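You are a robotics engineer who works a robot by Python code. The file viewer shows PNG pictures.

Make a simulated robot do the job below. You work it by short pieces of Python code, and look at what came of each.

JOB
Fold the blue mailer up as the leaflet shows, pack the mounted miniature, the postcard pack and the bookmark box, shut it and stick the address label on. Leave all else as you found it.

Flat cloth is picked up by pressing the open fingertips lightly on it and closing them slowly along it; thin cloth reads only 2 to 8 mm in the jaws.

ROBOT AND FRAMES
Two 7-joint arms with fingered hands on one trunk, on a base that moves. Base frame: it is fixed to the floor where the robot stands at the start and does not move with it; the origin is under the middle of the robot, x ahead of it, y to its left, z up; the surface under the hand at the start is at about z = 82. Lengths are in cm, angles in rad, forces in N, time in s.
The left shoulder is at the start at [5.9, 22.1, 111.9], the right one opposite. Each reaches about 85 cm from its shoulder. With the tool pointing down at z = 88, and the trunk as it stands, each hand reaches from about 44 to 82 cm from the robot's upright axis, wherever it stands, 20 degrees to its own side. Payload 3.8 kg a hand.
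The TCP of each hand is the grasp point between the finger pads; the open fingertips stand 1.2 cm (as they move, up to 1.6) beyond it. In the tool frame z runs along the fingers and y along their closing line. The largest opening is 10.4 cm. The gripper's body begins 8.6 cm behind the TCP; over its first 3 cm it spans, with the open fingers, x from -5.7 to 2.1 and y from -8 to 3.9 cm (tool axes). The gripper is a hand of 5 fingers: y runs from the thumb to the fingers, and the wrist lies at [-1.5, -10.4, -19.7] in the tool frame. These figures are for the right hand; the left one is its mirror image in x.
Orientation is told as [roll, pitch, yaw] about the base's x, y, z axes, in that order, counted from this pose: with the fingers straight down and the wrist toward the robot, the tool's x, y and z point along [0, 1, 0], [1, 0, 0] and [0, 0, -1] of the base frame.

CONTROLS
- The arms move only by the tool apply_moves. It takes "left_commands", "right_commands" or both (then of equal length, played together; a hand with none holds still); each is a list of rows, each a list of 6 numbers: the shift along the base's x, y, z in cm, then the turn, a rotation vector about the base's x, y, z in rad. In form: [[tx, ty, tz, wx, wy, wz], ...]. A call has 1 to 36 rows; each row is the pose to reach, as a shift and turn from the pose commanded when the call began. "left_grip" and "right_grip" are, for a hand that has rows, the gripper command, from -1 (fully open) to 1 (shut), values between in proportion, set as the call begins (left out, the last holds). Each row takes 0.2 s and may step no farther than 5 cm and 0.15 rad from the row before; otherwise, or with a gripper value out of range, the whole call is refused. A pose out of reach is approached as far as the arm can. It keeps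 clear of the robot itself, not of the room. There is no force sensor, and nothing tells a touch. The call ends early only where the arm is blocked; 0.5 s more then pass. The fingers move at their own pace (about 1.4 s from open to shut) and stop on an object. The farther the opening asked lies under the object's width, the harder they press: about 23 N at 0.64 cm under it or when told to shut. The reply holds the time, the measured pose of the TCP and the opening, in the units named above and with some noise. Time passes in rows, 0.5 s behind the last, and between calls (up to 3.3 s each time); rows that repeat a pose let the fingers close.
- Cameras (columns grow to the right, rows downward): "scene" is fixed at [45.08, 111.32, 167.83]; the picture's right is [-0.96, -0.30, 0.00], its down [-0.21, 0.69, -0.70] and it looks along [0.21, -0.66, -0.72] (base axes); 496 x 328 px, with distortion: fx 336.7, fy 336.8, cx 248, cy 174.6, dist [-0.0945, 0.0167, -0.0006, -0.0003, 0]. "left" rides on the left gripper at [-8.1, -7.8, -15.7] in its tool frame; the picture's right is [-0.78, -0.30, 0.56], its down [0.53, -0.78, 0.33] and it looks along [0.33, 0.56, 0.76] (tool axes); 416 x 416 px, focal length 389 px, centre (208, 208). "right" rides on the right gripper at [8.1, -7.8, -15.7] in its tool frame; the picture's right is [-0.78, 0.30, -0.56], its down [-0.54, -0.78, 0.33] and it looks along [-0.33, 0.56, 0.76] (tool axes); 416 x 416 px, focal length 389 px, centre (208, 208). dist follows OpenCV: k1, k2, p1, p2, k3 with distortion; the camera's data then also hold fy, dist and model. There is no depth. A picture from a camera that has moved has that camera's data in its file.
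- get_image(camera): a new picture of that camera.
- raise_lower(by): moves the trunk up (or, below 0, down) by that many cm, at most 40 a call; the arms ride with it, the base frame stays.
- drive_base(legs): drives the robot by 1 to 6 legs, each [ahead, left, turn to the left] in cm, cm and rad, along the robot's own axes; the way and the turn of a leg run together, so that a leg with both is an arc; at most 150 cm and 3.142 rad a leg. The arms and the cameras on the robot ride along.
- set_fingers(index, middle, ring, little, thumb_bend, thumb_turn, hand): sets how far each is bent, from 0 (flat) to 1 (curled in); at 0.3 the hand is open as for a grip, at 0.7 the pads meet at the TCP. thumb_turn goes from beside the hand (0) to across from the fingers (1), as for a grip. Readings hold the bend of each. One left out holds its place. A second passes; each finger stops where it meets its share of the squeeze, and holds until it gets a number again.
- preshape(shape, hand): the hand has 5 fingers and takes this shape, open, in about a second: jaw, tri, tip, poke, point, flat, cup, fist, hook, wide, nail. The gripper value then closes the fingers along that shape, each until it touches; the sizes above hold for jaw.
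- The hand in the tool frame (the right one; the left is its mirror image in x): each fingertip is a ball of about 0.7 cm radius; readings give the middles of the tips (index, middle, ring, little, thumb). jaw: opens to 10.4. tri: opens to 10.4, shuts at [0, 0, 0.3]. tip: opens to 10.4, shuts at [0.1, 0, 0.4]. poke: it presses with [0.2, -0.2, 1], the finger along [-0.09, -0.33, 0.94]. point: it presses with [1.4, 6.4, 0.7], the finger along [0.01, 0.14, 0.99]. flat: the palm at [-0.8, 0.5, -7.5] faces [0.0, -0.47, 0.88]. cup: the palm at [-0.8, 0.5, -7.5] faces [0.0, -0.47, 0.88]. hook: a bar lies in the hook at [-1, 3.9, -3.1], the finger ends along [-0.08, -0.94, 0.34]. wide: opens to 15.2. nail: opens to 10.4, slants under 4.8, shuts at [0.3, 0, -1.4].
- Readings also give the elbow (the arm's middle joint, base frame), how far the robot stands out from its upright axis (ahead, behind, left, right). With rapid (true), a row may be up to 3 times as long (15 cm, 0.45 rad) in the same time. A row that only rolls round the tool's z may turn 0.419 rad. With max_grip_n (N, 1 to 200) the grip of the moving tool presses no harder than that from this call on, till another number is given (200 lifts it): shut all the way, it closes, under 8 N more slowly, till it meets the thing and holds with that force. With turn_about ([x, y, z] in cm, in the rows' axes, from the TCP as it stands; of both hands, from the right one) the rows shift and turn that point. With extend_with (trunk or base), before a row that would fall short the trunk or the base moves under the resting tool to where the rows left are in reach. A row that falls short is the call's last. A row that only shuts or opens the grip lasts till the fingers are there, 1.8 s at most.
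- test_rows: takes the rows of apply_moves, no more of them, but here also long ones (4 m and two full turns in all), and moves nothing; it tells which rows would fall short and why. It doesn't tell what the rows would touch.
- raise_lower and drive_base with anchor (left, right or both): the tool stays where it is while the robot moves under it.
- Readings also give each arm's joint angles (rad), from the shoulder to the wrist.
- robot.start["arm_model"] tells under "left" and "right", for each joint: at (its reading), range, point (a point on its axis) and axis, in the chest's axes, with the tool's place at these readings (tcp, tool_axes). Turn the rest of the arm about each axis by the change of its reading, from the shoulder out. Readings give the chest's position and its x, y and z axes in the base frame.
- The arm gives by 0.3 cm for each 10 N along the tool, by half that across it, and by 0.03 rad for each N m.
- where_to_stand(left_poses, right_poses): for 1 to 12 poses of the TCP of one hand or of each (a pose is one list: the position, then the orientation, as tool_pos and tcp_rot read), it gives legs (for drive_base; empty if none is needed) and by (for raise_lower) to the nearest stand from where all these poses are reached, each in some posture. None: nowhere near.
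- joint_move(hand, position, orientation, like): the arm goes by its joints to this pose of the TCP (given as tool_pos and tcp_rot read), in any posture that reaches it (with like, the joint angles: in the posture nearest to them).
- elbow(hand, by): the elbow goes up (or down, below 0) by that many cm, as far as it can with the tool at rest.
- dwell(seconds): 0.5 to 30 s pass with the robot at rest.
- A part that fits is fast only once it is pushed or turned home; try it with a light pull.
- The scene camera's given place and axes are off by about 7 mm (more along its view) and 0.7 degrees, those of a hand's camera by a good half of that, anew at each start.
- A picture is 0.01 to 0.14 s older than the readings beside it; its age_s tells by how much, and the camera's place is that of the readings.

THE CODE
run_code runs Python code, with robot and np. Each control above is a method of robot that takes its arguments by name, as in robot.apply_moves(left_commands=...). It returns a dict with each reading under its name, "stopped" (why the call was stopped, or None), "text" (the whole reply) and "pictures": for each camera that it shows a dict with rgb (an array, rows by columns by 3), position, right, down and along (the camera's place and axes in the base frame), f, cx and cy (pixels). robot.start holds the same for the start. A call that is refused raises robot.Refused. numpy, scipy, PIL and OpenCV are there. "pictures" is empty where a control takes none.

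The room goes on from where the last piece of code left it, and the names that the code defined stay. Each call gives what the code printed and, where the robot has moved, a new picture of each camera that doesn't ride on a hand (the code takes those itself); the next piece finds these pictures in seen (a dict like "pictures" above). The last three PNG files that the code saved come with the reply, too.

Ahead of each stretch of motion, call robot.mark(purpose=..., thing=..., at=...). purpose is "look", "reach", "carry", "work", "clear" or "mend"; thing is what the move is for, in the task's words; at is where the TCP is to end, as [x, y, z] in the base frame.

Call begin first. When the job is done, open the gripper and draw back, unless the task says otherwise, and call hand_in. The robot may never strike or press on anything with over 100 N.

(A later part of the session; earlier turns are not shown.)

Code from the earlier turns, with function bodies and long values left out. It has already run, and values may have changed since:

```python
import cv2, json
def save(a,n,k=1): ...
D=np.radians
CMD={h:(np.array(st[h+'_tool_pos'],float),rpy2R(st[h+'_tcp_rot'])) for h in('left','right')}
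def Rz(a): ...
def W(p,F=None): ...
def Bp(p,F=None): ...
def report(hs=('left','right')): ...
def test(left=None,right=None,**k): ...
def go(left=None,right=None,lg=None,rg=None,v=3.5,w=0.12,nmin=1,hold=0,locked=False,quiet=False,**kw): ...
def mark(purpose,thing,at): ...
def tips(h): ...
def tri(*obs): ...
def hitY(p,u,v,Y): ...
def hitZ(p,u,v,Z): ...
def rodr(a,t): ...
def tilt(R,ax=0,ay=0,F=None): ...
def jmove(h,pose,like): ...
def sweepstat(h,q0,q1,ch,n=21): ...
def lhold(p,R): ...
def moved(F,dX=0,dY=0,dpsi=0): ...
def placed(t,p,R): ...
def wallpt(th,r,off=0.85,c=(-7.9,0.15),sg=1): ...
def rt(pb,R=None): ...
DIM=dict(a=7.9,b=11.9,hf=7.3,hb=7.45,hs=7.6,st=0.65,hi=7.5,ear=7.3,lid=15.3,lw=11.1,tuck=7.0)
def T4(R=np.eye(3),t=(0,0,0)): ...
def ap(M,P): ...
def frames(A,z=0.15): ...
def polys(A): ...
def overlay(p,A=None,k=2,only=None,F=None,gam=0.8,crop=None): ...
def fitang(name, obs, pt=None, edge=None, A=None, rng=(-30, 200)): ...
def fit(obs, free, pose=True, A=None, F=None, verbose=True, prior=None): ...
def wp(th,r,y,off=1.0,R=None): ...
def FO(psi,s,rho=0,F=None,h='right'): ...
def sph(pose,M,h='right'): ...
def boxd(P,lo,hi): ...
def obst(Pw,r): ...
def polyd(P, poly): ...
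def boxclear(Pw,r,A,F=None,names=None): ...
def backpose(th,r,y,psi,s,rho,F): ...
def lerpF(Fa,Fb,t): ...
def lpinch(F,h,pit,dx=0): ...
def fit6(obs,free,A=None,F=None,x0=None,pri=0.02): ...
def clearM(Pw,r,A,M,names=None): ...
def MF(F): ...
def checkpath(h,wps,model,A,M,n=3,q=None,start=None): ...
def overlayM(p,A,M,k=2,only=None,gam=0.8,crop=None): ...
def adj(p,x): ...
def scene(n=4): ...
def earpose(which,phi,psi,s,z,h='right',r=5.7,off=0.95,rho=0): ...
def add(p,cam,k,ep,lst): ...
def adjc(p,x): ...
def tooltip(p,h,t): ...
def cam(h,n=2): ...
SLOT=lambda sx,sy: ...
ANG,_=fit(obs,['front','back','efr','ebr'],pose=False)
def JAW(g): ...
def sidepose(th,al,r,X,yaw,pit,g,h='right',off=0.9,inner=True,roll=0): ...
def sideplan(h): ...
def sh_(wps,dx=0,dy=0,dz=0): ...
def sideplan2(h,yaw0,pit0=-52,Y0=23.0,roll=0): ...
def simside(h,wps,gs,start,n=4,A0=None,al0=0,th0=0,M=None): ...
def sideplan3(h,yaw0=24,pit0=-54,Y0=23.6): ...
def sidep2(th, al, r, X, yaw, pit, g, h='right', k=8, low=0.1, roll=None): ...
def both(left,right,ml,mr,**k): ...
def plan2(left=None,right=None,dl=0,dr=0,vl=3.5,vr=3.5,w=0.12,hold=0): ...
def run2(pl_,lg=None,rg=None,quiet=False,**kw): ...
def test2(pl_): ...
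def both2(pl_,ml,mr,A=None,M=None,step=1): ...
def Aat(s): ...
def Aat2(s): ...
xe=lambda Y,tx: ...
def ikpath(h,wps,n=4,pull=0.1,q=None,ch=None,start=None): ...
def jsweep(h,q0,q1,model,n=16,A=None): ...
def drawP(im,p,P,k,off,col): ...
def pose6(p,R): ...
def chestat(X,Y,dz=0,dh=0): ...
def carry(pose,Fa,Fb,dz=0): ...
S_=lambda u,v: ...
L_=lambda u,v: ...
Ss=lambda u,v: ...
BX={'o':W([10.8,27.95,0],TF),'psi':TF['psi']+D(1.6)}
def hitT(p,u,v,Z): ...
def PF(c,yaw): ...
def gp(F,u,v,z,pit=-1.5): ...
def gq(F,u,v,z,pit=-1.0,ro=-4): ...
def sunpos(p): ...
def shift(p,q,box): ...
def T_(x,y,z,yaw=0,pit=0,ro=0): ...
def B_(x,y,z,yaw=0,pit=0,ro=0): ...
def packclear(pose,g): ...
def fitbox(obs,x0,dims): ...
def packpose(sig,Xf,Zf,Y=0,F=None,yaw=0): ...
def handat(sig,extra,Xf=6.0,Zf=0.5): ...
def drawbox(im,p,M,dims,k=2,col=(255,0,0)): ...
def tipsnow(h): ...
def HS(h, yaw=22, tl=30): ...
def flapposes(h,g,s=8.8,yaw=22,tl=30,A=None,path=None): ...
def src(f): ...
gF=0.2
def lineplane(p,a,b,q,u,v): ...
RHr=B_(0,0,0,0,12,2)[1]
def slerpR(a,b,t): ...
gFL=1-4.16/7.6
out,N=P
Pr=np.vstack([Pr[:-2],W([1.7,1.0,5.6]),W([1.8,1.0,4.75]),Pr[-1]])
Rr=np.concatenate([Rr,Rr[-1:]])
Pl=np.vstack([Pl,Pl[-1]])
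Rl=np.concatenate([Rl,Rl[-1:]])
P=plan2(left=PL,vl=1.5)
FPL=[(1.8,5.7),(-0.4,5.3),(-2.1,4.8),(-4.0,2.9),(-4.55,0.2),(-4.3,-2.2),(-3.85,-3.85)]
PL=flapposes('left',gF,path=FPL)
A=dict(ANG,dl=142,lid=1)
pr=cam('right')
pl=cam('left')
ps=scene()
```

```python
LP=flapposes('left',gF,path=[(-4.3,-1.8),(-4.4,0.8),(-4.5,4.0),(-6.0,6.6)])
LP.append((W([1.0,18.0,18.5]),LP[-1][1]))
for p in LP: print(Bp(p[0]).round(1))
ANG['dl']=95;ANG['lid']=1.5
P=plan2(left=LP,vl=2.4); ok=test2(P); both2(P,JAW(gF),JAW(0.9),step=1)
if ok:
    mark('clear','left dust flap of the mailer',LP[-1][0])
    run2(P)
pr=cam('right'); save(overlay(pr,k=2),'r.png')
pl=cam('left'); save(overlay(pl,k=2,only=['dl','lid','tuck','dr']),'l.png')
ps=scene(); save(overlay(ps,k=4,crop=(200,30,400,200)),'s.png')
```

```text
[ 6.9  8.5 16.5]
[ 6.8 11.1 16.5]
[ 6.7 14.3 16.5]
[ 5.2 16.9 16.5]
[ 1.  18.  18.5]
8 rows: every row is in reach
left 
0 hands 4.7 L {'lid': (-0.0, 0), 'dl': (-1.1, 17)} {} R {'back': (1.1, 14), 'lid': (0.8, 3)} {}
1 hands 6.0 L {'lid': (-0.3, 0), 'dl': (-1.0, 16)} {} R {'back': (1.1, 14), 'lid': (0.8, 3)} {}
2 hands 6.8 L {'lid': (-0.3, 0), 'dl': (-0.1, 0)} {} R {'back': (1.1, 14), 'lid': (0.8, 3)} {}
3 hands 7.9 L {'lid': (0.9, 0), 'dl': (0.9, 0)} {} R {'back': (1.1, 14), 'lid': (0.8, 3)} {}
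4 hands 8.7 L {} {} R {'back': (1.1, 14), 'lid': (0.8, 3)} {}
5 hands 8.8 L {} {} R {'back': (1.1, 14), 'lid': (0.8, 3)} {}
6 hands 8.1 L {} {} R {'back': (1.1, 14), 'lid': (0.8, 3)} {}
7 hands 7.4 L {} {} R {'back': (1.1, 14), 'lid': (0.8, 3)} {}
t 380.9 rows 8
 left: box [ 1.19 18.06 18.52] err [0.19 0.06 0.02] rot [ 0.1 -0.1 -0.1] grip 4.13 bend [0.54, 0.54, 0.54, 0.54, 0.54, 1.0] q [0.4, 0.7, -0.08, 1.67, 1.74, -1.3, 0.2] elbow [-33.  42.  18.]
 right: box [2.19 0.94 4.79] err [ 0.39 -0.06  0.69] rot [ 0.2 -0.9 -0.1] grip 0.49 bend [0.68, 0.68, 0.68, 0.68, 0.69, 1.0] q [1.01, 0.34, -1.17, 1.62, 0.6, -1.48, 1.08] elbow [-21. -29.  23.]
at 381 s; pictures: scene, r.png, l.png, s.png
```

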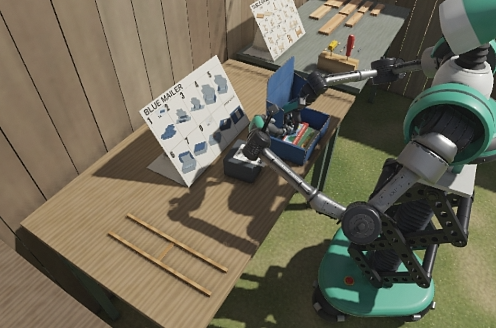

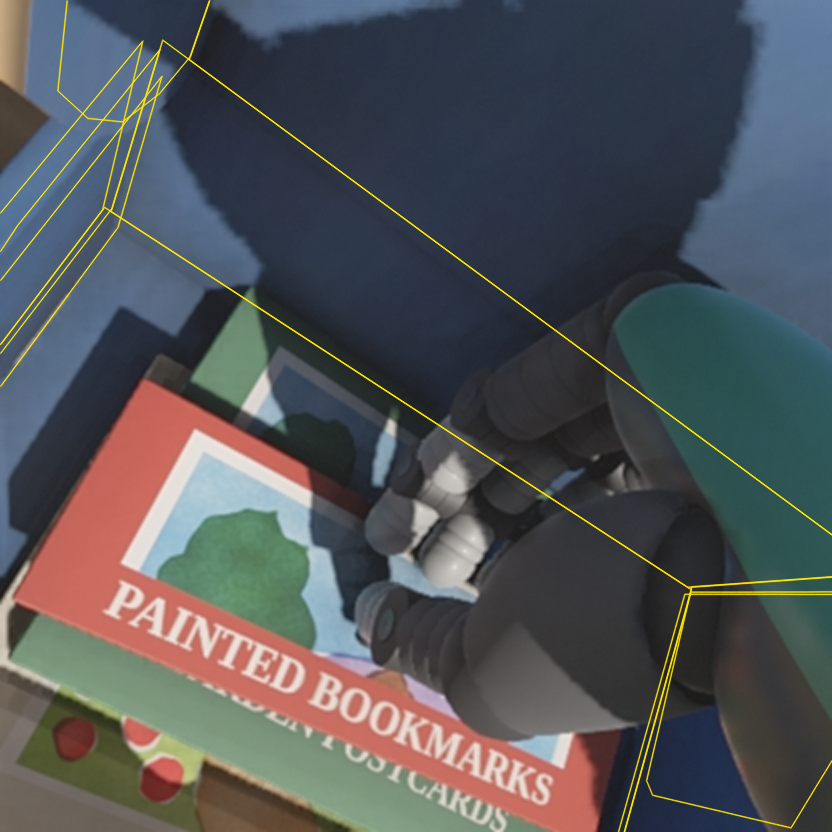

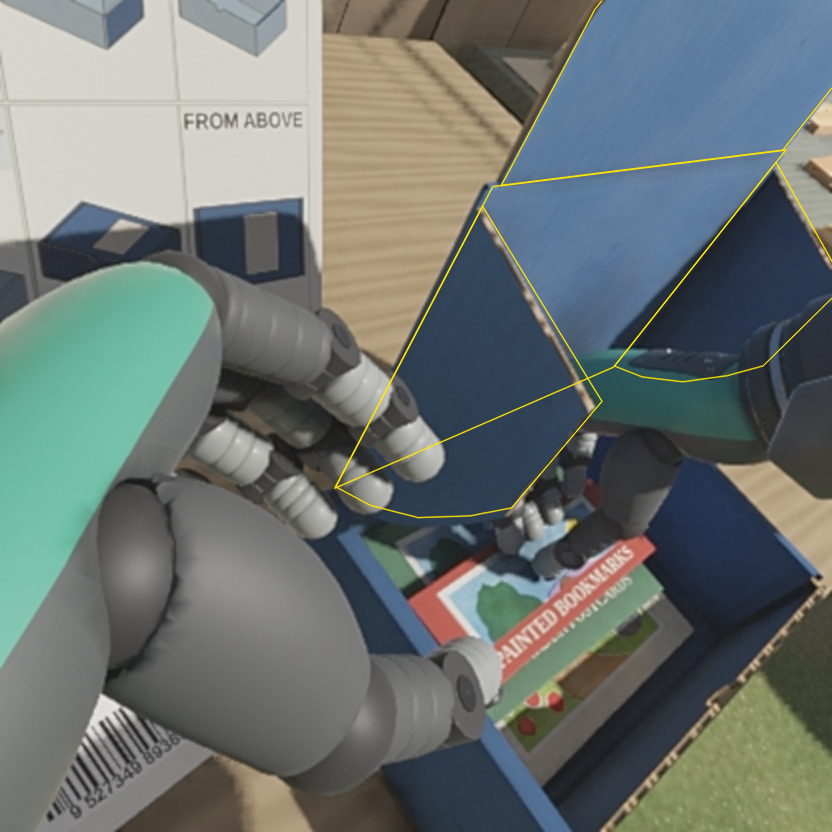

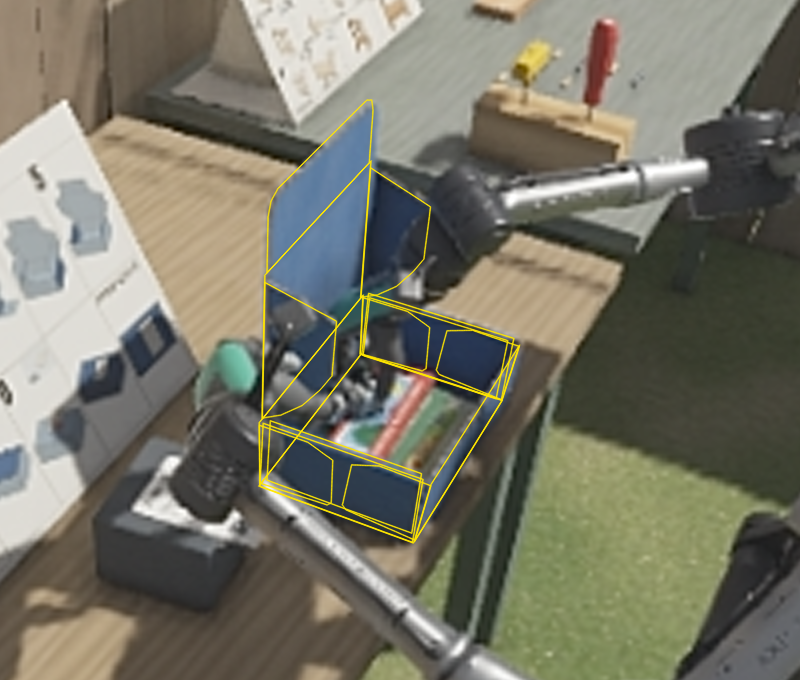

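```python
pr=cam('right',4);pl=cam('left',4)
save(cv2.resize((255*(pr['rgb'][0:200,0:120]/255)**0.7).astype('u1'),None,fx=5,fy=5,interpolation=cv2.INTER_CUBIC),'r.png')
save(cv2.resize((255*(pl['rgb'][80:416,150:416]/255)**0.6).astype('u1'),None,fx=3,fy=3,interpolation=cv2.INTER_CUBIC),'l.png')
```

```text
at 381 s; pictures: r.png, l.png
```

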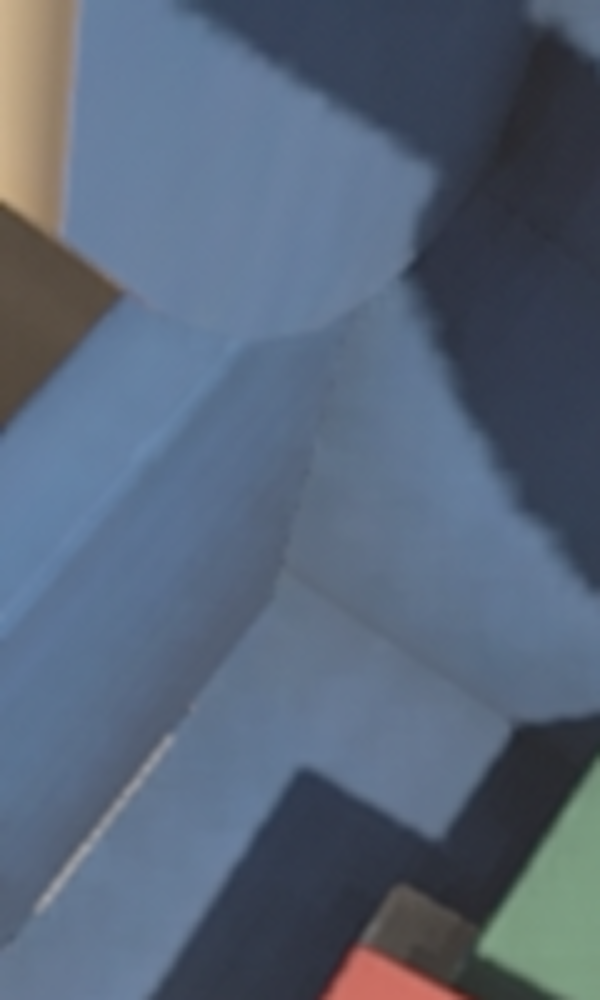

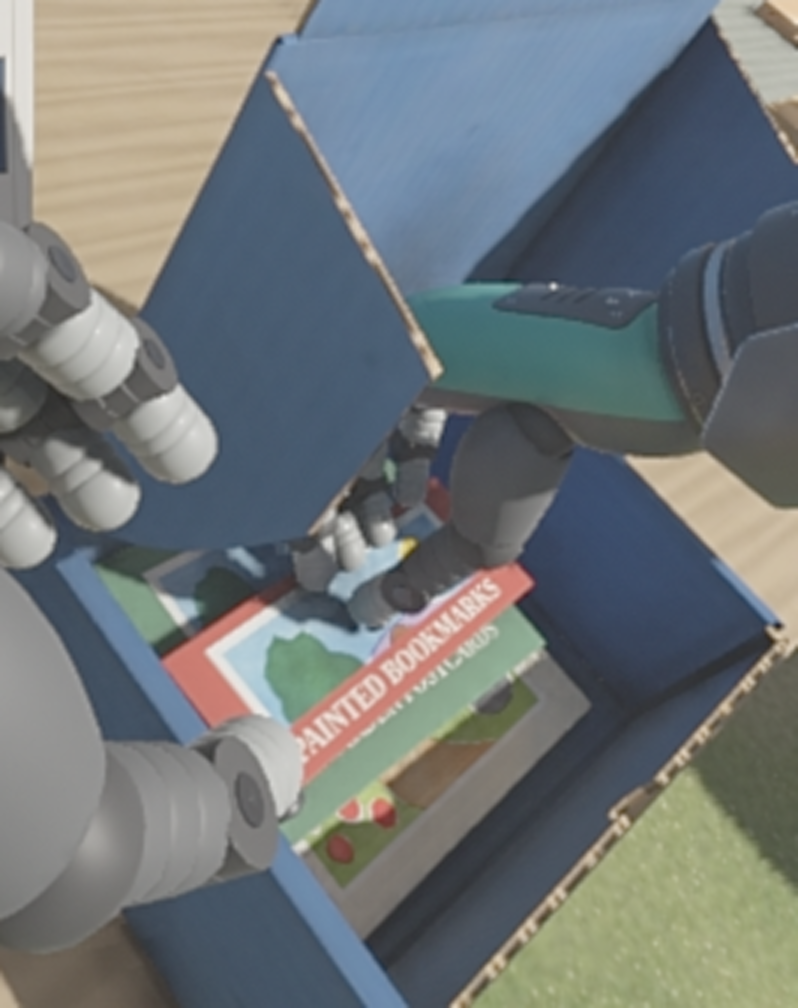

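```python
P_,e=tri((pr,63/5,240/5),(pl,150+311/3,80+534/3)); print('flap corner',Bp(P_).round(2),round(e,2))
for u,v in ((92,565),(200,720)):
    print('wall inner',lineplane(pr,(235/5,345/5),(0,630/5),pl,150+u/3,80+v/3).round(2))
print('front top', [hitZ(pl,150+u/3,80+v/3,7.45).round(2) for u,v in ((778,638),(700,735),(560,885),(460,1000),(615,815))])
print('flap top',hitY(pl,150+432/3,80+375/3,11.1).round(2),hitY(pl,150+272/3,80+75/3,11.2).round(2))
def chain(lam,tau,d=5.0,H=None):
    H=np.array([8.29,7.59]) if H is None else H
    T=H+15.3*np.array([-np.cos(D(lam)),np.sin(D(lam))]);th=180-lam+tau
    return T,T+d*np.array([np.cos(D(th)),np.sin(D(th))]),th
def pinchpose(lam,tau,pit,Y,d=5.0):
    T,G,th=chain(lam,tau,d);R=B_(0,0,0,0,pit,0)[1]
    return placed(np.array([0,0,0.3]),W([G[0],Y,G[1]]),R)
sched=[(91.5,0,8),(84,25,-20),(80,50,-48),(77,75,-72),(75,100,-90),(62,82,-88),(45,70,-88)]
YP=-2.5
PP=[pinchpose(l,t,p,YP) for l,t,p in sched]
for p,s in zip(PP,sched): print(s,Bp(p[0]).round(1),round(chain(*s[:2])[2]))
wR=[(W([0.8,0.8,8]),RHr),(W([-0.5,-1,20]),B_(0,0,0,0,8,0)[1]),(W([1.5,YP,31.5]),B_(0,0,0,0,6,0)[1]),(W([6.5,YP,33.3]),PP[0][1]),(W([9.1,YP,31.8]),PP[0][1])]
ikpath('right',wR+PP)
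test(right=wR+PP)
```

```text
flap corner [ 1.94 10.78 14.27] 0.0
wall inner [ 5.77 11.53  7.66]
wall inner [ 0.72 11.6   7.57]
front top [array([ -8.31, -11.05,   7.45]), array([-8.45, -3.83,  7.45]), array([-8.24,  5.17,  7.45]), array([-8.25, 10.19,  7.45]), array([-8.12,  1.68,  7.45])]
flap top [ 2.13 11.1  19.98] [ 8.56 11.2  22.12]
(91.5, 0, 8) [ 8.9 -2.5 28.2] 88
(84, 25, -20) [ 4.  -2.5 27.4] 121
(80, 50, -48) [ 1.1 -2.5 25.4] 150
(77, 75, -72) [-0.4 -2.5 22.8] 178
(75, 100, -90) [-0.5 -2.5 20.3] 205
(62, 82, -88) [-3.9 -2.5 19.4] 200
(45, 70, -88) [-7.4 -2.5 16.3] 205
0 0.0 0.54 [ 1.04  0.35 -1.22  1.61  0.63 -1.46  1.11] [-10.  -2.  23.]
1 0.0 0.54 [ 1.23  0.42 -1.36  1.7   0.8  -1.47  1.22] [-8. -4. 28.]
2 0.0 0.48 [ 1.63  0.51 -1.48  1.88  1.09 -1.53  1.33] [-7. -6. 38.]
3 0.0 0.49 [ 1.97  0.52 -1.54  1.76  1.37 -1.52  1.22] [-8. -6. 47.]
4 0.0 0.52 [ 1.99  0.41 -1.57  1.48  1.43 -1.49  1.05] [-7. -3. 48.]
5 0.0 0.55 [ 1.94  0.37 -1.56  1.38  1.39 -1.46  0.99] [-7. -2. 47.]
6 0.0 0.58 [ 1.87  0.39 -1.56  1.44  1.33 -1.43  1.03] [-6. -3. 45.]
7 0.0 0.45 [ 1.82  0.61 -1.62  2.06  0.72 -1.44  1.51] [-8. -9. 43.]
8 0.0 0.21 [ 1.42  0.64 -1.64  2.3  -0.19 -1.64  1.61] [-9. -9. 33.]
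9 0.0 0.35 [ 0.74  0.62 -1.4   2.16 -1.14 -1.4   1.55] [-18.  -9.  19.]
10 0.0 0.64 [ 0.49  0.52 -1.26  1.87 -1.72 -1.31  1.86] [-22.  -7.  14.]
11 0.0 0.56 [ 0.35  0.54 -1.21  1.95 -1.79 -1.28  1.82] [-26.  -7.  13.]
12 0.0 0.59 [ 0.26  0.54 -1.24  1.93 -1.89 -1.34  1.87] [-28.  -7.  13.]
30 rows: every row is in reach
right fingertips at the last pose, as now bent (base frame): [[48.4, 7.8, 99.4], [48.1, 6.1, 99.4], [47.4, 4.7, 99.4], [45.8, 3.3, 99.7], [48.2, 7.2, 97.3]]
at 381 s; pictures: scene
```

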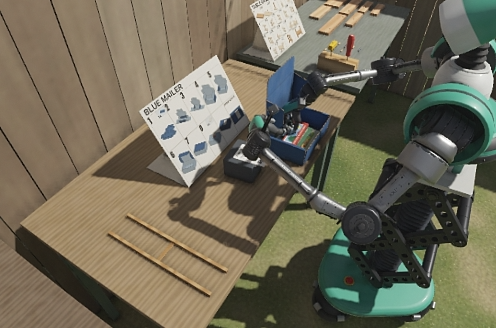

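```python
ANG['dl']=93.5;ANG['front']=87
w1=[(W([1.2,0.9,6.5]),RHr),(W([0.3,0.5,10]),B_(0,0,0,0,11,1)[1])]
w2=[(W([-0.5,-1,20]),B_(0,0,0,0,8,0)[1]),(W([1.0,YP,30.5]),B_(0,0,0,0,6,0)[1]),(W([5.0,YP,33.3]),PP[0][1]),(W([8.7,YP,32.3]),PP[0][1]),PP[0]]
P=plan2(right=w1+w2,vr=3.3); test2(P); both2(P,JAW(gF),JAW(0.4),step=1)
```

```text
14 rows: every row is in reach
right 
0 hands 8.3 L {} {} R {'back': (1.1, 6), 'lid': (0.8, 14)} {}
1 hands 10.3 L {} {} R {} {}
2 hands 12.6 L {} {} R {} {}
3 hands 13.8 L {} {} R {} {}
4 hands 14.8 L {} {} R {} {}
5 hands 15.5 L {} {} R {} {}
6 hands 16.4 L {} {} R {} {}
7 hands 17.7 L {} {} R {} {}
8 hands 19.5 L {} {} R {} {}
9 hands 20.9 L {} {} R {} {}
10 hands 21.8 L {} {} R {} {}
11 hands 21.9 L {} {} R {} {}
12 hands 20.4 L {} {} R {'tuck': (1.2, 4)} {}
13 hands 19.7 L {} {} R {'tuck': (1.3, 4)} {}
at 381 s; pictures: scene
```

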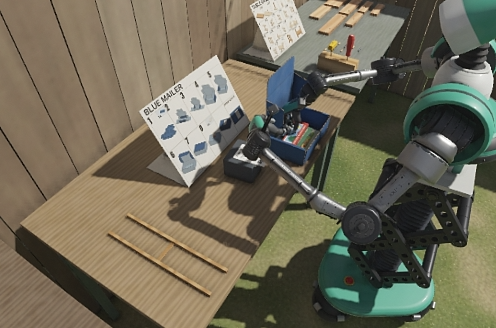

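```python
mark('clear','mailer',w1[-1][0])
go(right=w1,v=3.0,quiet=True)
mark('reach','tuck flap of the mailer',PP[0][0])
go(right=w2,rg=0.4,v=3.2)
print(tips('right'))
pr=cam('right'); save(overlay(pr,k=2),'r.png')
pl=cam('left'); save(overlay(pl,k=2),'l.png')
ps=scene(); save(overlay(ps,k=4,crop=(200,10,400,180)),'s.png')
```

```text
t 385.6 rows 12
 left: box [ 1.31 17.93 18.45] err [ 0.31 -0.07 -0.05] rot [ 0.1 -0.  -0.1] grip 4.13 bend [0.54, 0.54, 0.54, 0.54, 0.54, 1.0] q [0.4, 0.7, -0.08, 1.67, 1.74, -1.29, 0.2] elbow [-33.  42.  18.]
 right: box [ 8.96 -2.43 28.25] err [0.1  0.07 0.07] rot [-0.   0.2 -0. ] grip 3.29 bend [0.58, 0.58, 0.58, 0.58, 0.57, 1.0] q [1.58, 0.34, -1.16, 1.44, 1.01, -1.67, 0.94] elbow [-16. -29.  38.]
[[11.15 -1.83 27.57]
 [11.18 -3.56 27.52]
 [11.26 -5.1  27.86]
 [11.61 -6.81 29.03]
 [ 6.54 -2.4  28.29]]
at 386 s; pictures: scene, r.png, l.png, s.png
```

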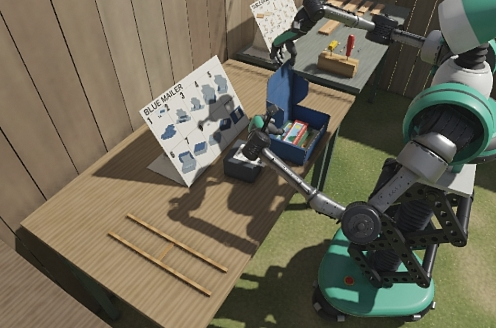

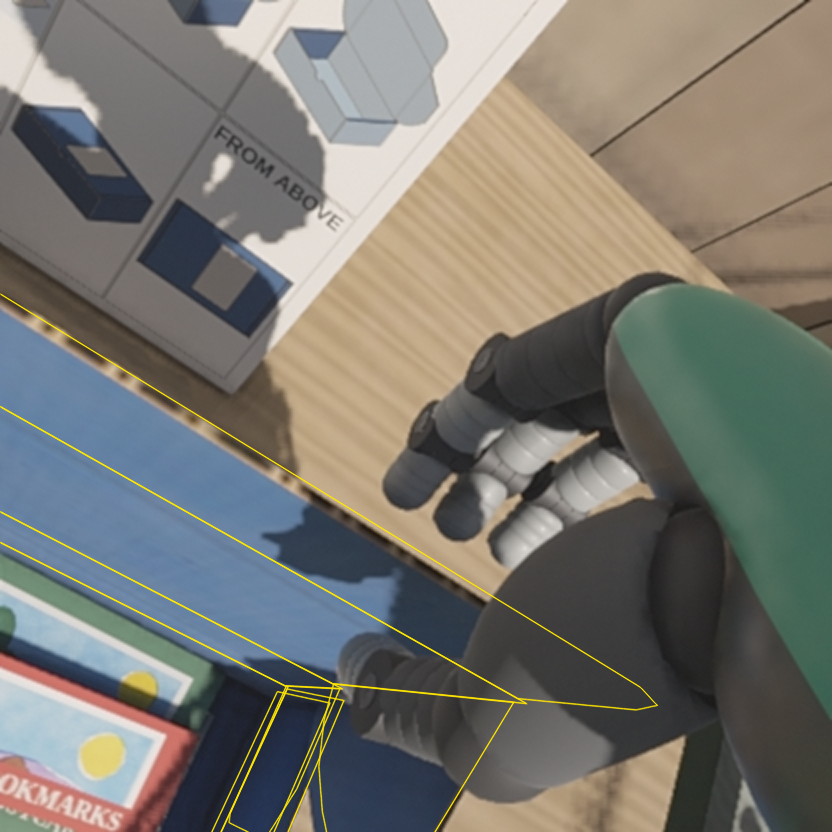

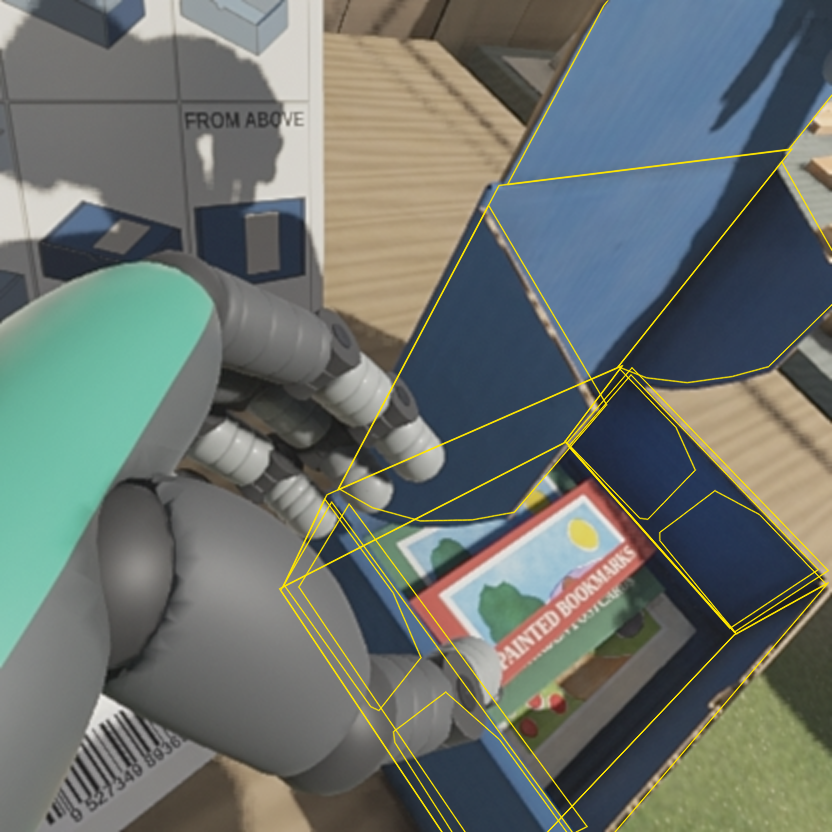

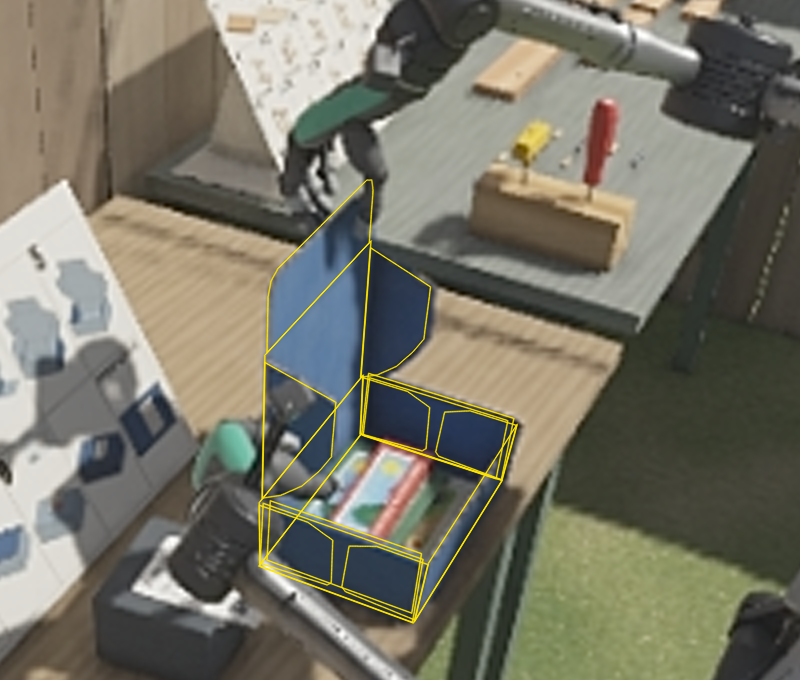

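```python
sched=[(88,10,-3),(84,25,-20),(82,38,-35),(80,50,-48),(78.5,63,-61),(77,75,-72)]
PF1=[pinchpose(l,t,p,YP) for l,t,p in sched]
rest=[pinchpose(l,t,p,YP) for l,t,p in [(75,100,-90),(62,82,-88),(45,70,-88)]]
if test(right=PF1+rest,v=1.5,w=0.1):
    mark('work','tuck flap of the mailer',rest[0][0])
    go(right=[(CMD['right'][0]+Rz(BX['psi'])@np.array([-0.1,0,-0.1]),CMD['right'][1])],rg=1,hold=1,quiet=True)
    report(['right'])
    go(right=PF1,v=1.5,w=0.11)
    print(tips('right'))
A=dict(ANG,lid=93-77,tuck=75)
pr=cam('right'); save(overlay(pr,A,k=2),'r.png')
pl=cam('left'); save(overlay(pl,A,k=2),'l.png')
ps=scene(); save(overlay(ps,A,k=4,crop=(200,10,400,180)),'s.png')
```

```text
24 rows: every row is in reach
right fingertips at the last pose, as now bent (base frame): [[48.5, 7.8, 100.7], [48.1, 6.1, 100.7], [47.4, 4.6, 100.7], [45.9, 3.3, 101.0], [48.1, 7.3, 96.0]]
 right: box [ 8.93 -2.44 28.07] err [ 0.17  0.06 -0.01] rot [-0.   0.2 -0. ] grip 1.97 bend [0.64, 0.64, 0.65, 0.66, 0.62, 1.0] q [1.57, 0.34, -1.16, 1.45, 1.01, -1.67, 0.94] elbow [-17. -29.  38.]
t 389.6 rows 14
 left: box [ 1.19 18.04 18.55] err [0.19 0.04 0.05] rot [ 0.1 -0.1 -0.1] grip 4.13 bend [0.54, 0.54, 0.54, 0.54, 0.54, 1.0] q [0.4, 0.72, -0.09, 1.67, 1.75, -1.28, 0.2] elbow [-34.  42.  18.]
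 right: box [-0.57 -2.25 23.09] err [-0.13  0.25  0.32] rot [-0.1 -0.5  0.3] grip 0.0 bend [0.71, 0.71, 0.71, 0.71, 0.69, 1.0] q [1.27, 0.6, -1.88, 2.17, -0.89, -1.73, 1.76] elbow [-22. -36.  28.]
[[-0.16 -1.97 23.39]
 [-0.17 -3.36 23.54]
 [-0.43 -5.1  23.48]
 [-1.65 -6.64 23.71]
 [-0.58 -2.23 22.25]]
at 390 s; pictures: scene, r.png, l.png, s.png
```

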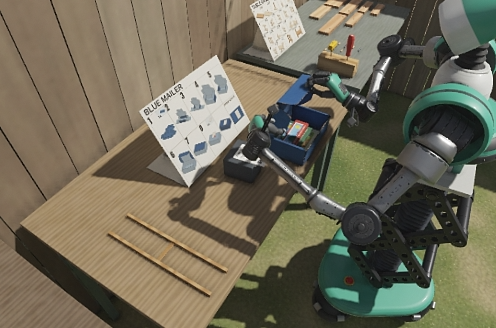

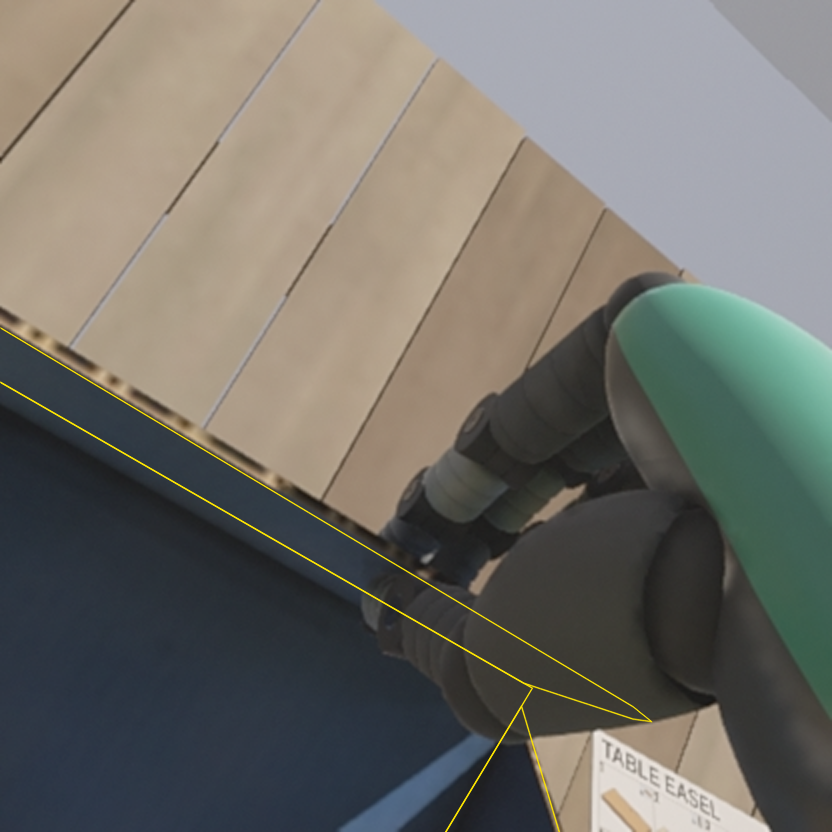

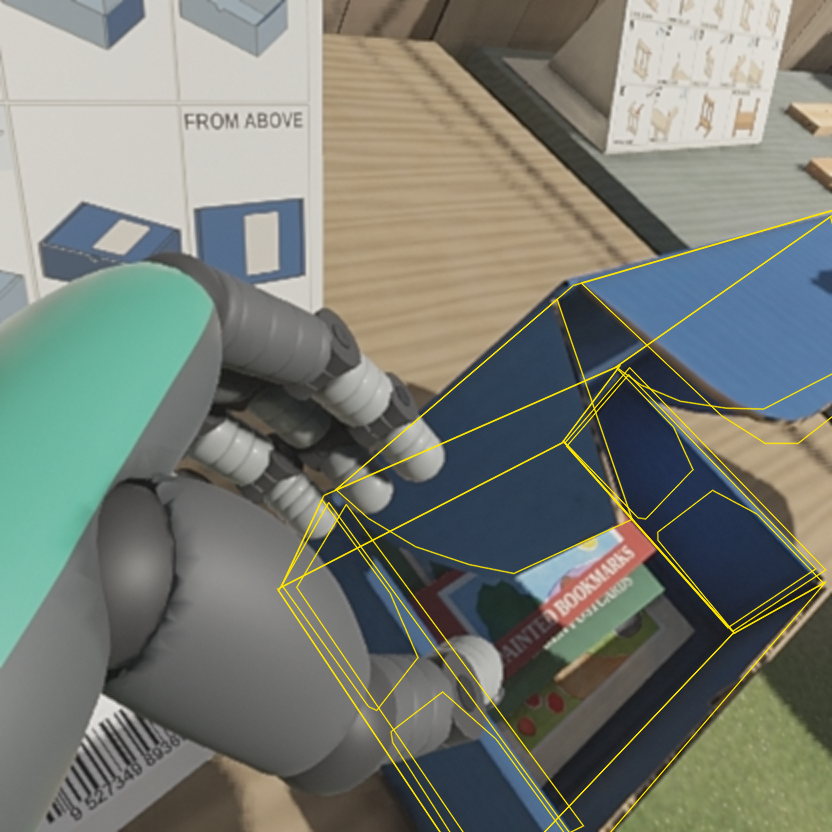

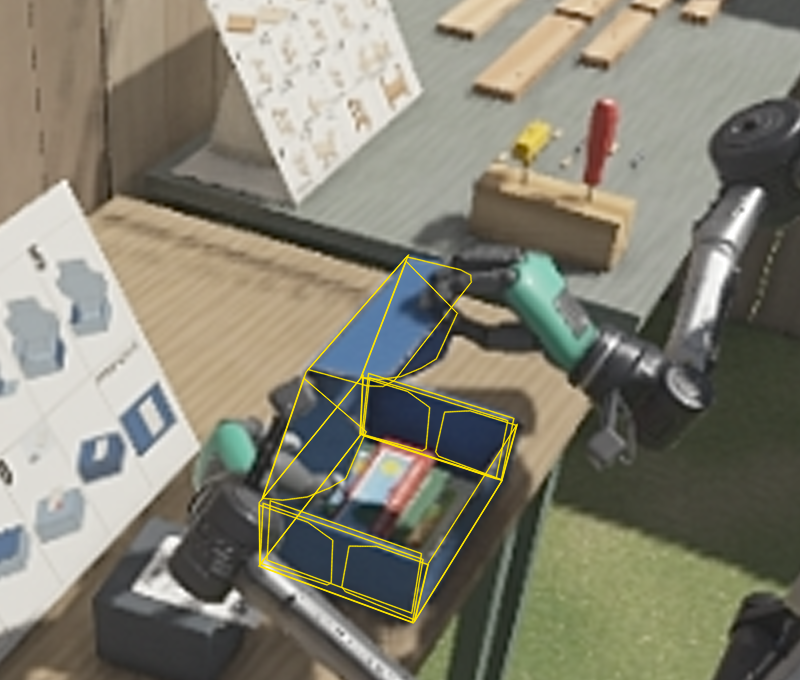

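```python
PF2=[pinchpose(l,t,p,YP) for l,t,p in [(76,88,-82),(75,103,-91)]]
go(right=PF2,v=1.3,w=0.1,quiet=True); report(['right'])
A=dict(ANG,lid=93-75,tuck=98)
pl=cam('left'); save(overlay(pl,A,k=2,only=['lid','tuck','dl']),'l.png')
ps=scene(); save(overlay(ps,A,k=6,crop=(240,50,360,170),only=['lid','tuck','base']),'s.png')
```

```text
right: box [-0.42 -2.24 20.36] err [-0.04  0.26  0.34] rot [-0.3 -0.7  0.2] grip 0.0 bend [0.71, 0.7, 0.71, 0.72, 0.69, 1.0] q [1.04, 0.53, -1.86, 1.85, -1.38, -1.74, 1.89] elbow [-24. -34.  23.]
at 391 s; pictures: scene, l.png, s.png
```

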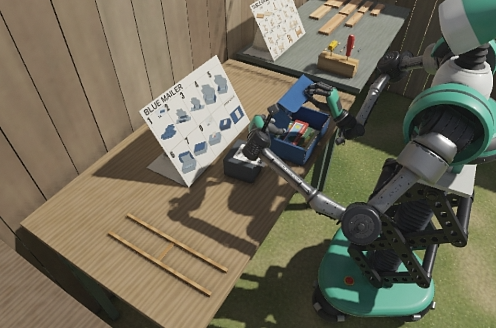

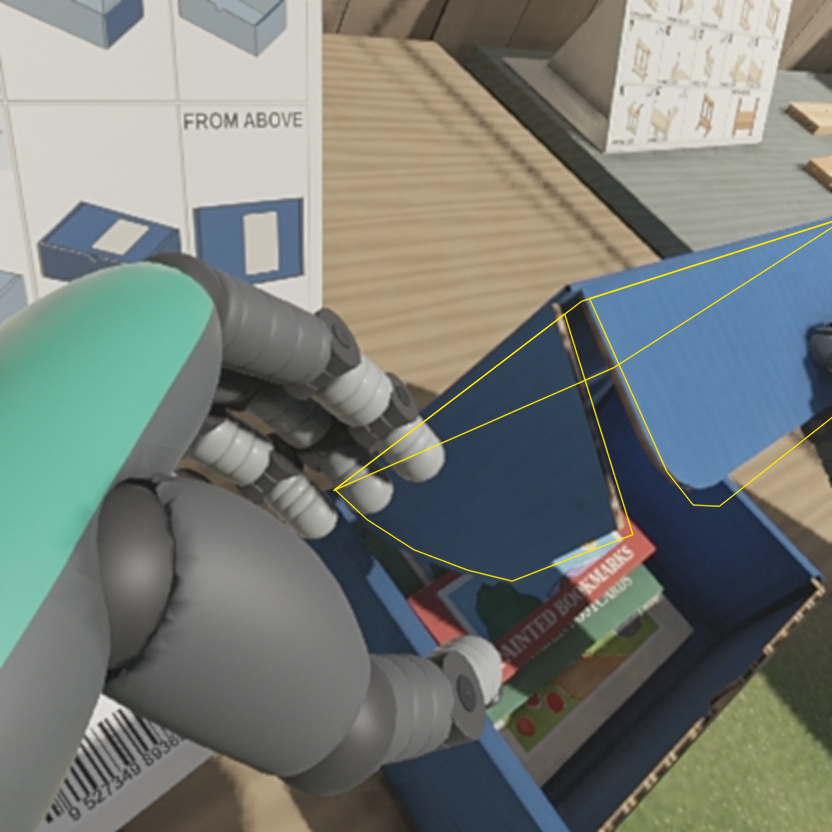

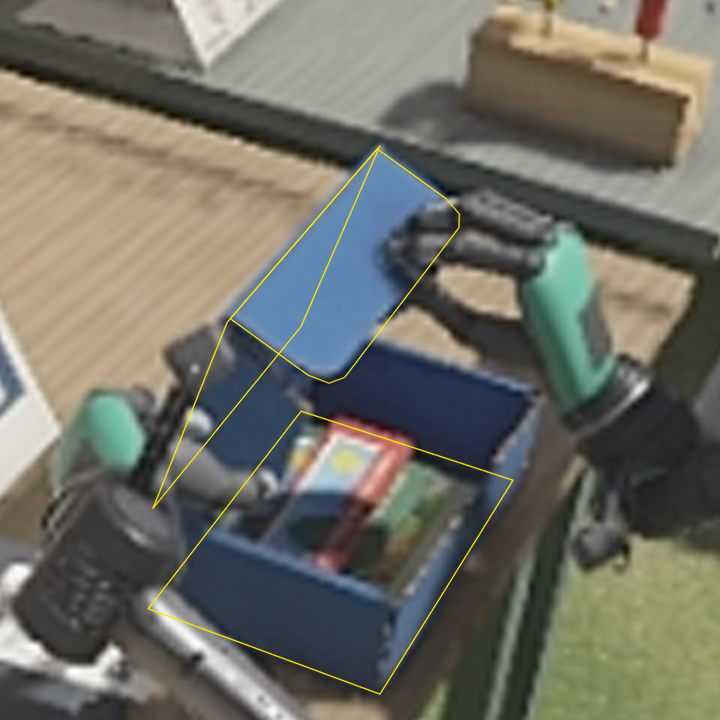

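```python
DIM['tuck']=6.8
def cgeo(lam,tau,d=4.1,sep=7.2,H=None,off=0.0):
    H=np.array([8.29,7.59]) if H is None else np.array(H)
    u=np.array([-np.cos(D(lam)),np.sin(D(lam))]);n=np.array([np.sin(D(lam)),np.cos(D(lam))])
    T=H+15.3*u;th=D(180-lam+tau);t=np.array([np.cos(th),np.sin(th)]);nt=np.array([np.sin(th),-np.cos(th)])
    thumb=T+d*t+(0.88+off)*nt
    o=H+(0.88+off)*n;b=(thumb-o)@u;c=(thumb-o)@n;s=b-np.sqrt(sep**2-c**2)
    return thumb,o+s*u,s,T+6.8*t
def cpose(thumb,fing,Y,g,roll=0):
    J=JAW(g);a=J[16,:3];b=J[4,:3]
    v=fing-thumb;pit=-np.degrees(np.arctan2(v[1],v[0]))-np.degrees(np.arctan2(b[2]-a[2],b[1]-a[1]))
    R=B_(0,0,0,0,pit,roll)[1]
    return placed(a,W([thumb[0],Y,thumb[1]]),R),pit
gC=-0.1;gCL=1-5.72/7.6;YL=1.4
print(np.linalg.norm(JAW(gC)[16,1:3]-JAW(gC)[4,1:3]))
for lam,tau in ((45,68),(42,78),(36,90),(30,98),(26,100),(20,98),(16,96)):
    th_,f_,s_,tip=cgeo(lam,tau);p,pit=cpose(th_,f_,YL,gC);print(lam,tau,th_.round(2),f_.round(2),round(s_,1),'tip',tip.round(2),'pit',round(pit,1),Bp(p[0]).round(1))
C0,pit0=cpose(*cgeo(45,68,off=0.15)[:2],YL,gC)
L0=CMD['left'][1]
wL=[(W([-0.5,17.5,22]),slerpR(L0,C0[1],0.3)),(W([-2,11,25]),slerpR(L0,C0[1],0.7)),(W([-2.4,3.5,23]),C0[1]),(C0[0]+[0,0,3],C0[1])]
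PF3=[pinchpose(l,t,p,YP,d=4.9) for l,t,p in [(69,91,-90),(58,77,-87),(45,70,-88)]]
P=plan2(left=wL,right=PF3,vl=3,vr=1.5,dl=1); test2(P)
both2(P,JAW(gC),JAW(1),A=dict(ANG,lid=48,tuck=68),step=2)
print([Bp(p).round(1) for p in P[0]['right'][0][::2]])
ikpath('left',wL+[C0,cpose(*cgeo(26,100)[:2],YL,gC)[0]])
```

```text
7.184483627930403
45 68 [-6.65 17.62] [ 0.49 16.64] 11.9 tip [-8.79 15.75] pit 6.6 [-3.   1.4 17.5]
42 78 [-6.91 16.13] [ 0.28 15.98] 11.6 tip [-8.58 13.83] pit 0.0 [-3.3  1.4 16.4]
36 90 [-7.21 13.78] [-0.08 14.76] 11.0 tip [-8.08 11.08] pit -8.9 [-3.6  1.4 14.6]
30 98 [-7.31 11.77] [-0.35 13.59] 10.5 tip [-7.51  8.94] pit -15.8 [-3.9  1.4 13. ]
26 100 [-7.44 10.6 ] [-0.62 12.91] 10.3 tip [-7.34  7.76] pit -19.9 [-4.1  1.4 12.1]
20 98 [-7.8  9. ] [-1.26 12.  ] 10.5 tip [-7.5   6.17] pit -25.8 [-4.6  1.4 10.8]
16 96 [-8.    7.92] [-1.67 11.36] 10.6 tip [-7.6   5.11] pit -29.7 [-5.   1.4 10. ]
13 rows: every row is in reach
left 
0 hands 17.2 L {} {} R {'lid': (-0.1, 17), 'tuck': (-0.8, 18)} {}
2 hands 17.6 L {} {} R {'lid': (0.1, 16), 'tuck': (-1.1, 17)} {}
4 hands 18.1 L {} {} R {'tuck': (-0.9, 16)} {}
6 hands 15.9 L {} {} R {'tuck': (-0.5, 4)} {}
8 hands 11.8 L {} {} R {'tuck': (-0.5, 4)} {}
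10 hands 6.6 L {} {} R {'tuck': (-0.5, 4)} {}
12 hands 2.8 L {} {} R {'tuck': (-0.5, 4)} {}
[array([-1.1, -2.5, 20. ]), array([-3.8, -2.5, 19.5]), array([-6.1, -2.5, 17.9]), array([-7.3, -2.5, 16.3]), array([-7.3, -2.5, 16.3]), array([-7.3, -2.5, 16.3]), array([-7.3, -2.5, 16.3])]
0 0.0 0.73 [ 0.4   0.72 -0.09  1.68  1.75 -1.27  0.2 ] [-24.  69.  18.]
1 0.0 0.56 [ 0.51  0.96 -0.22  1.95  1.56 -1.22  0.53] [-24.  74.  24.]
2 0.0 0.37 [ 1.14  0.93 -0.81  2.14  1.19 -1.47  1.05] [-16.  72.  31.]
3 0.0 0.41 [ 1.7   0.61 -1.46  2.02  1.12 -1.6   1.41] [-8. 64. 40.]
4 0.0 0.5 [ 1.81  0.55 -1.64  2.01  1.16 -1.49  1.52] [-7. 63. 43.]
5 0.0 0.5 [ 1.76  0.55 -1.68  2.02  1.09 -1.45  1.55] [-7. 63. 41.]
6 0.0 0.29 [ 1.46  0.54 -1.79  2.23  0.27 -1.64  1.79] [-8. 63. 33.]
at 391 s; pictures: scene
```

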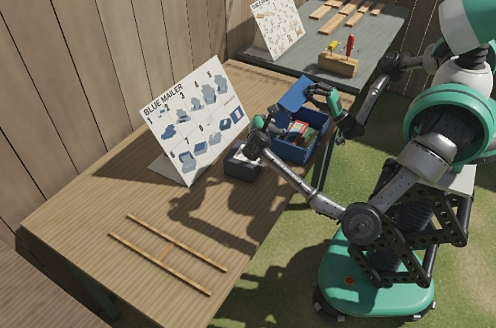

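```python
mark('work','lid of the mailer',PF3[-1][0])
run2(P,lg=gCL)
print(tips('left'));print(tips('right'))
A=dict(ANG,lid=93-45,tuck=68)
pr=cam('right'); save(overlay(pr,A,k=2,only=['lid','tuck','dl','dr','sl','sr']),'r.png')
pl=cam('left'); save(overlay(pl,A,k=2,only=['lid','tuck','front']),'l.png')
ps=scene(); save(overlay(ps,A,k=6,crop=(240,60,360,180),only=['lid','tuck','base','dl']),'s.png')
```

```text
t 394.7 rows 13
 left: box [-2.85  1.51 20.69] err [0.2  0.11 0.01] rot [ 0.   0.1 -0.1] grip 5.67 bend [0.48, 0.48, 0.48, 0.48, 0.49, 1.0] q [1.3, 0.47, -1.14, 2.01, 0.82, -1.83, 1.29] elbow [-17.  33.  30.]
 right: box [-7.48 -2.41 16.64] err [-0.21  0.09  0.29] rot [-0.  -0.5  0.2] grip 0.0 bend [0.71, 0.7, 0.71, 0.72, 0.69, 1.0] q [0.77, 0.58, -1.78, 1.94, -1.58, -1.72, 1.8] elbow [-29. -35.  18.]
[[ 0.65  0.93 20.  ]
 [ 0.67  2.59 19.99]
 [ 0.74  4.27 20.21]
 [ 1.08  5.81 21.45]
 [-6.56  1.46 20.81]]
[[-7.03 -2.1  17.04]
 [-7.03 -3.48 17.24]
 [-7.55 -5.29 17.06]
 [-8.74 -6.57 16.78]
 [-7.15 -2.52 15.77]]
at 395 s; pictures: scene, r.png, l.png, s.png
```

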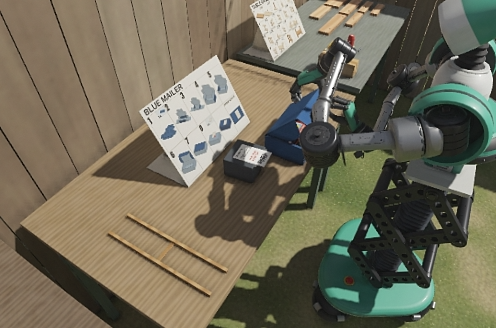

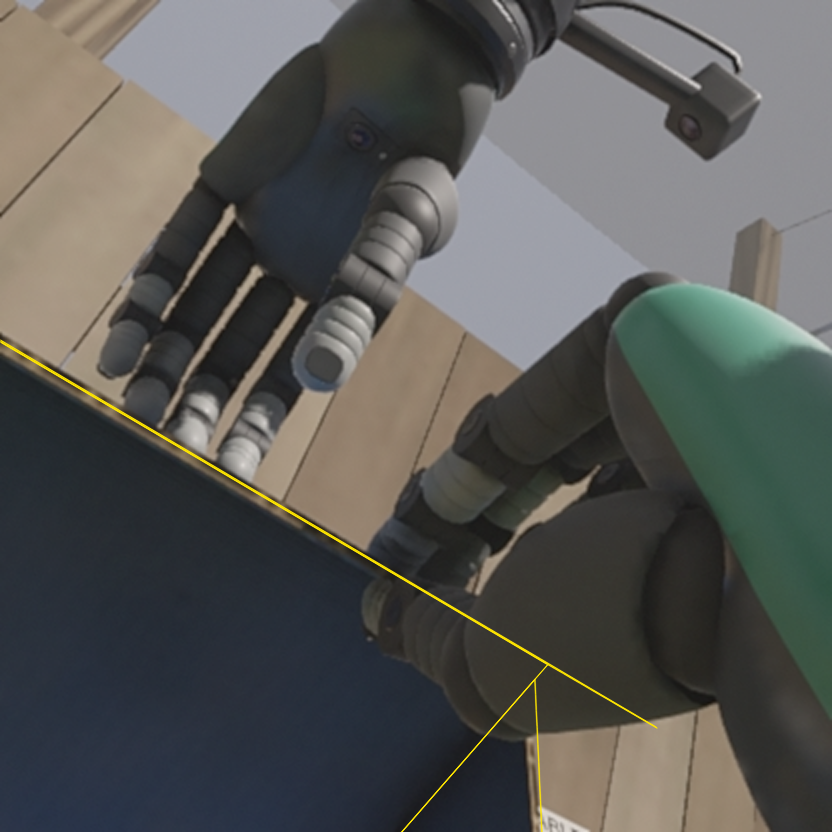

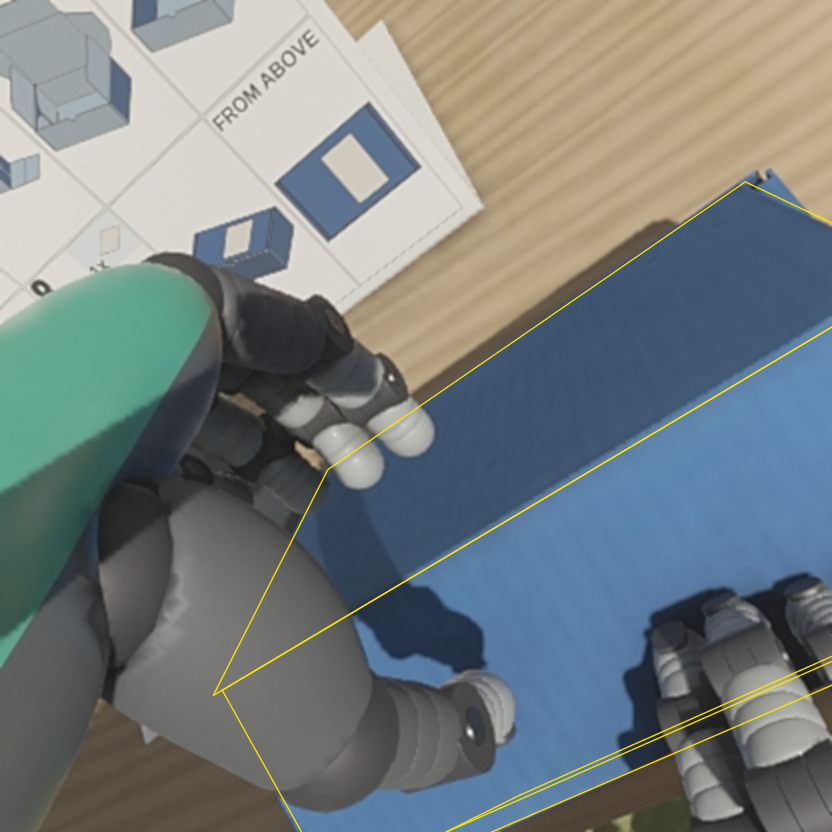

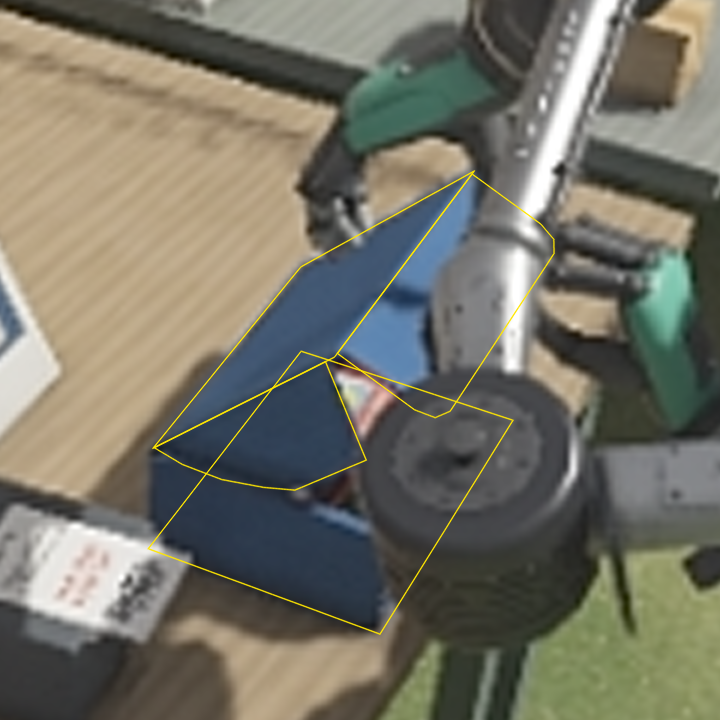

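```python
ps=scene(12)
save(cv2.resize((255*(np.clip(ps['rgb'][110:170,255:315]/140,0,1))**0.7).astype('u1'),None,fx=14,fy=14,interpolation=cv2.INTER_CUBIC),'s.png')
save(cv2.resize((255*(np.clip(pl['rgb'][60:160,316:416]/200,0,1))**0.7).astype('u1'),None,fx=7,fy=7,interpolation=cv2.INTER_CUBIC),'l.png')
```

```text
at 395 s; pictures: s.png, l.png
```

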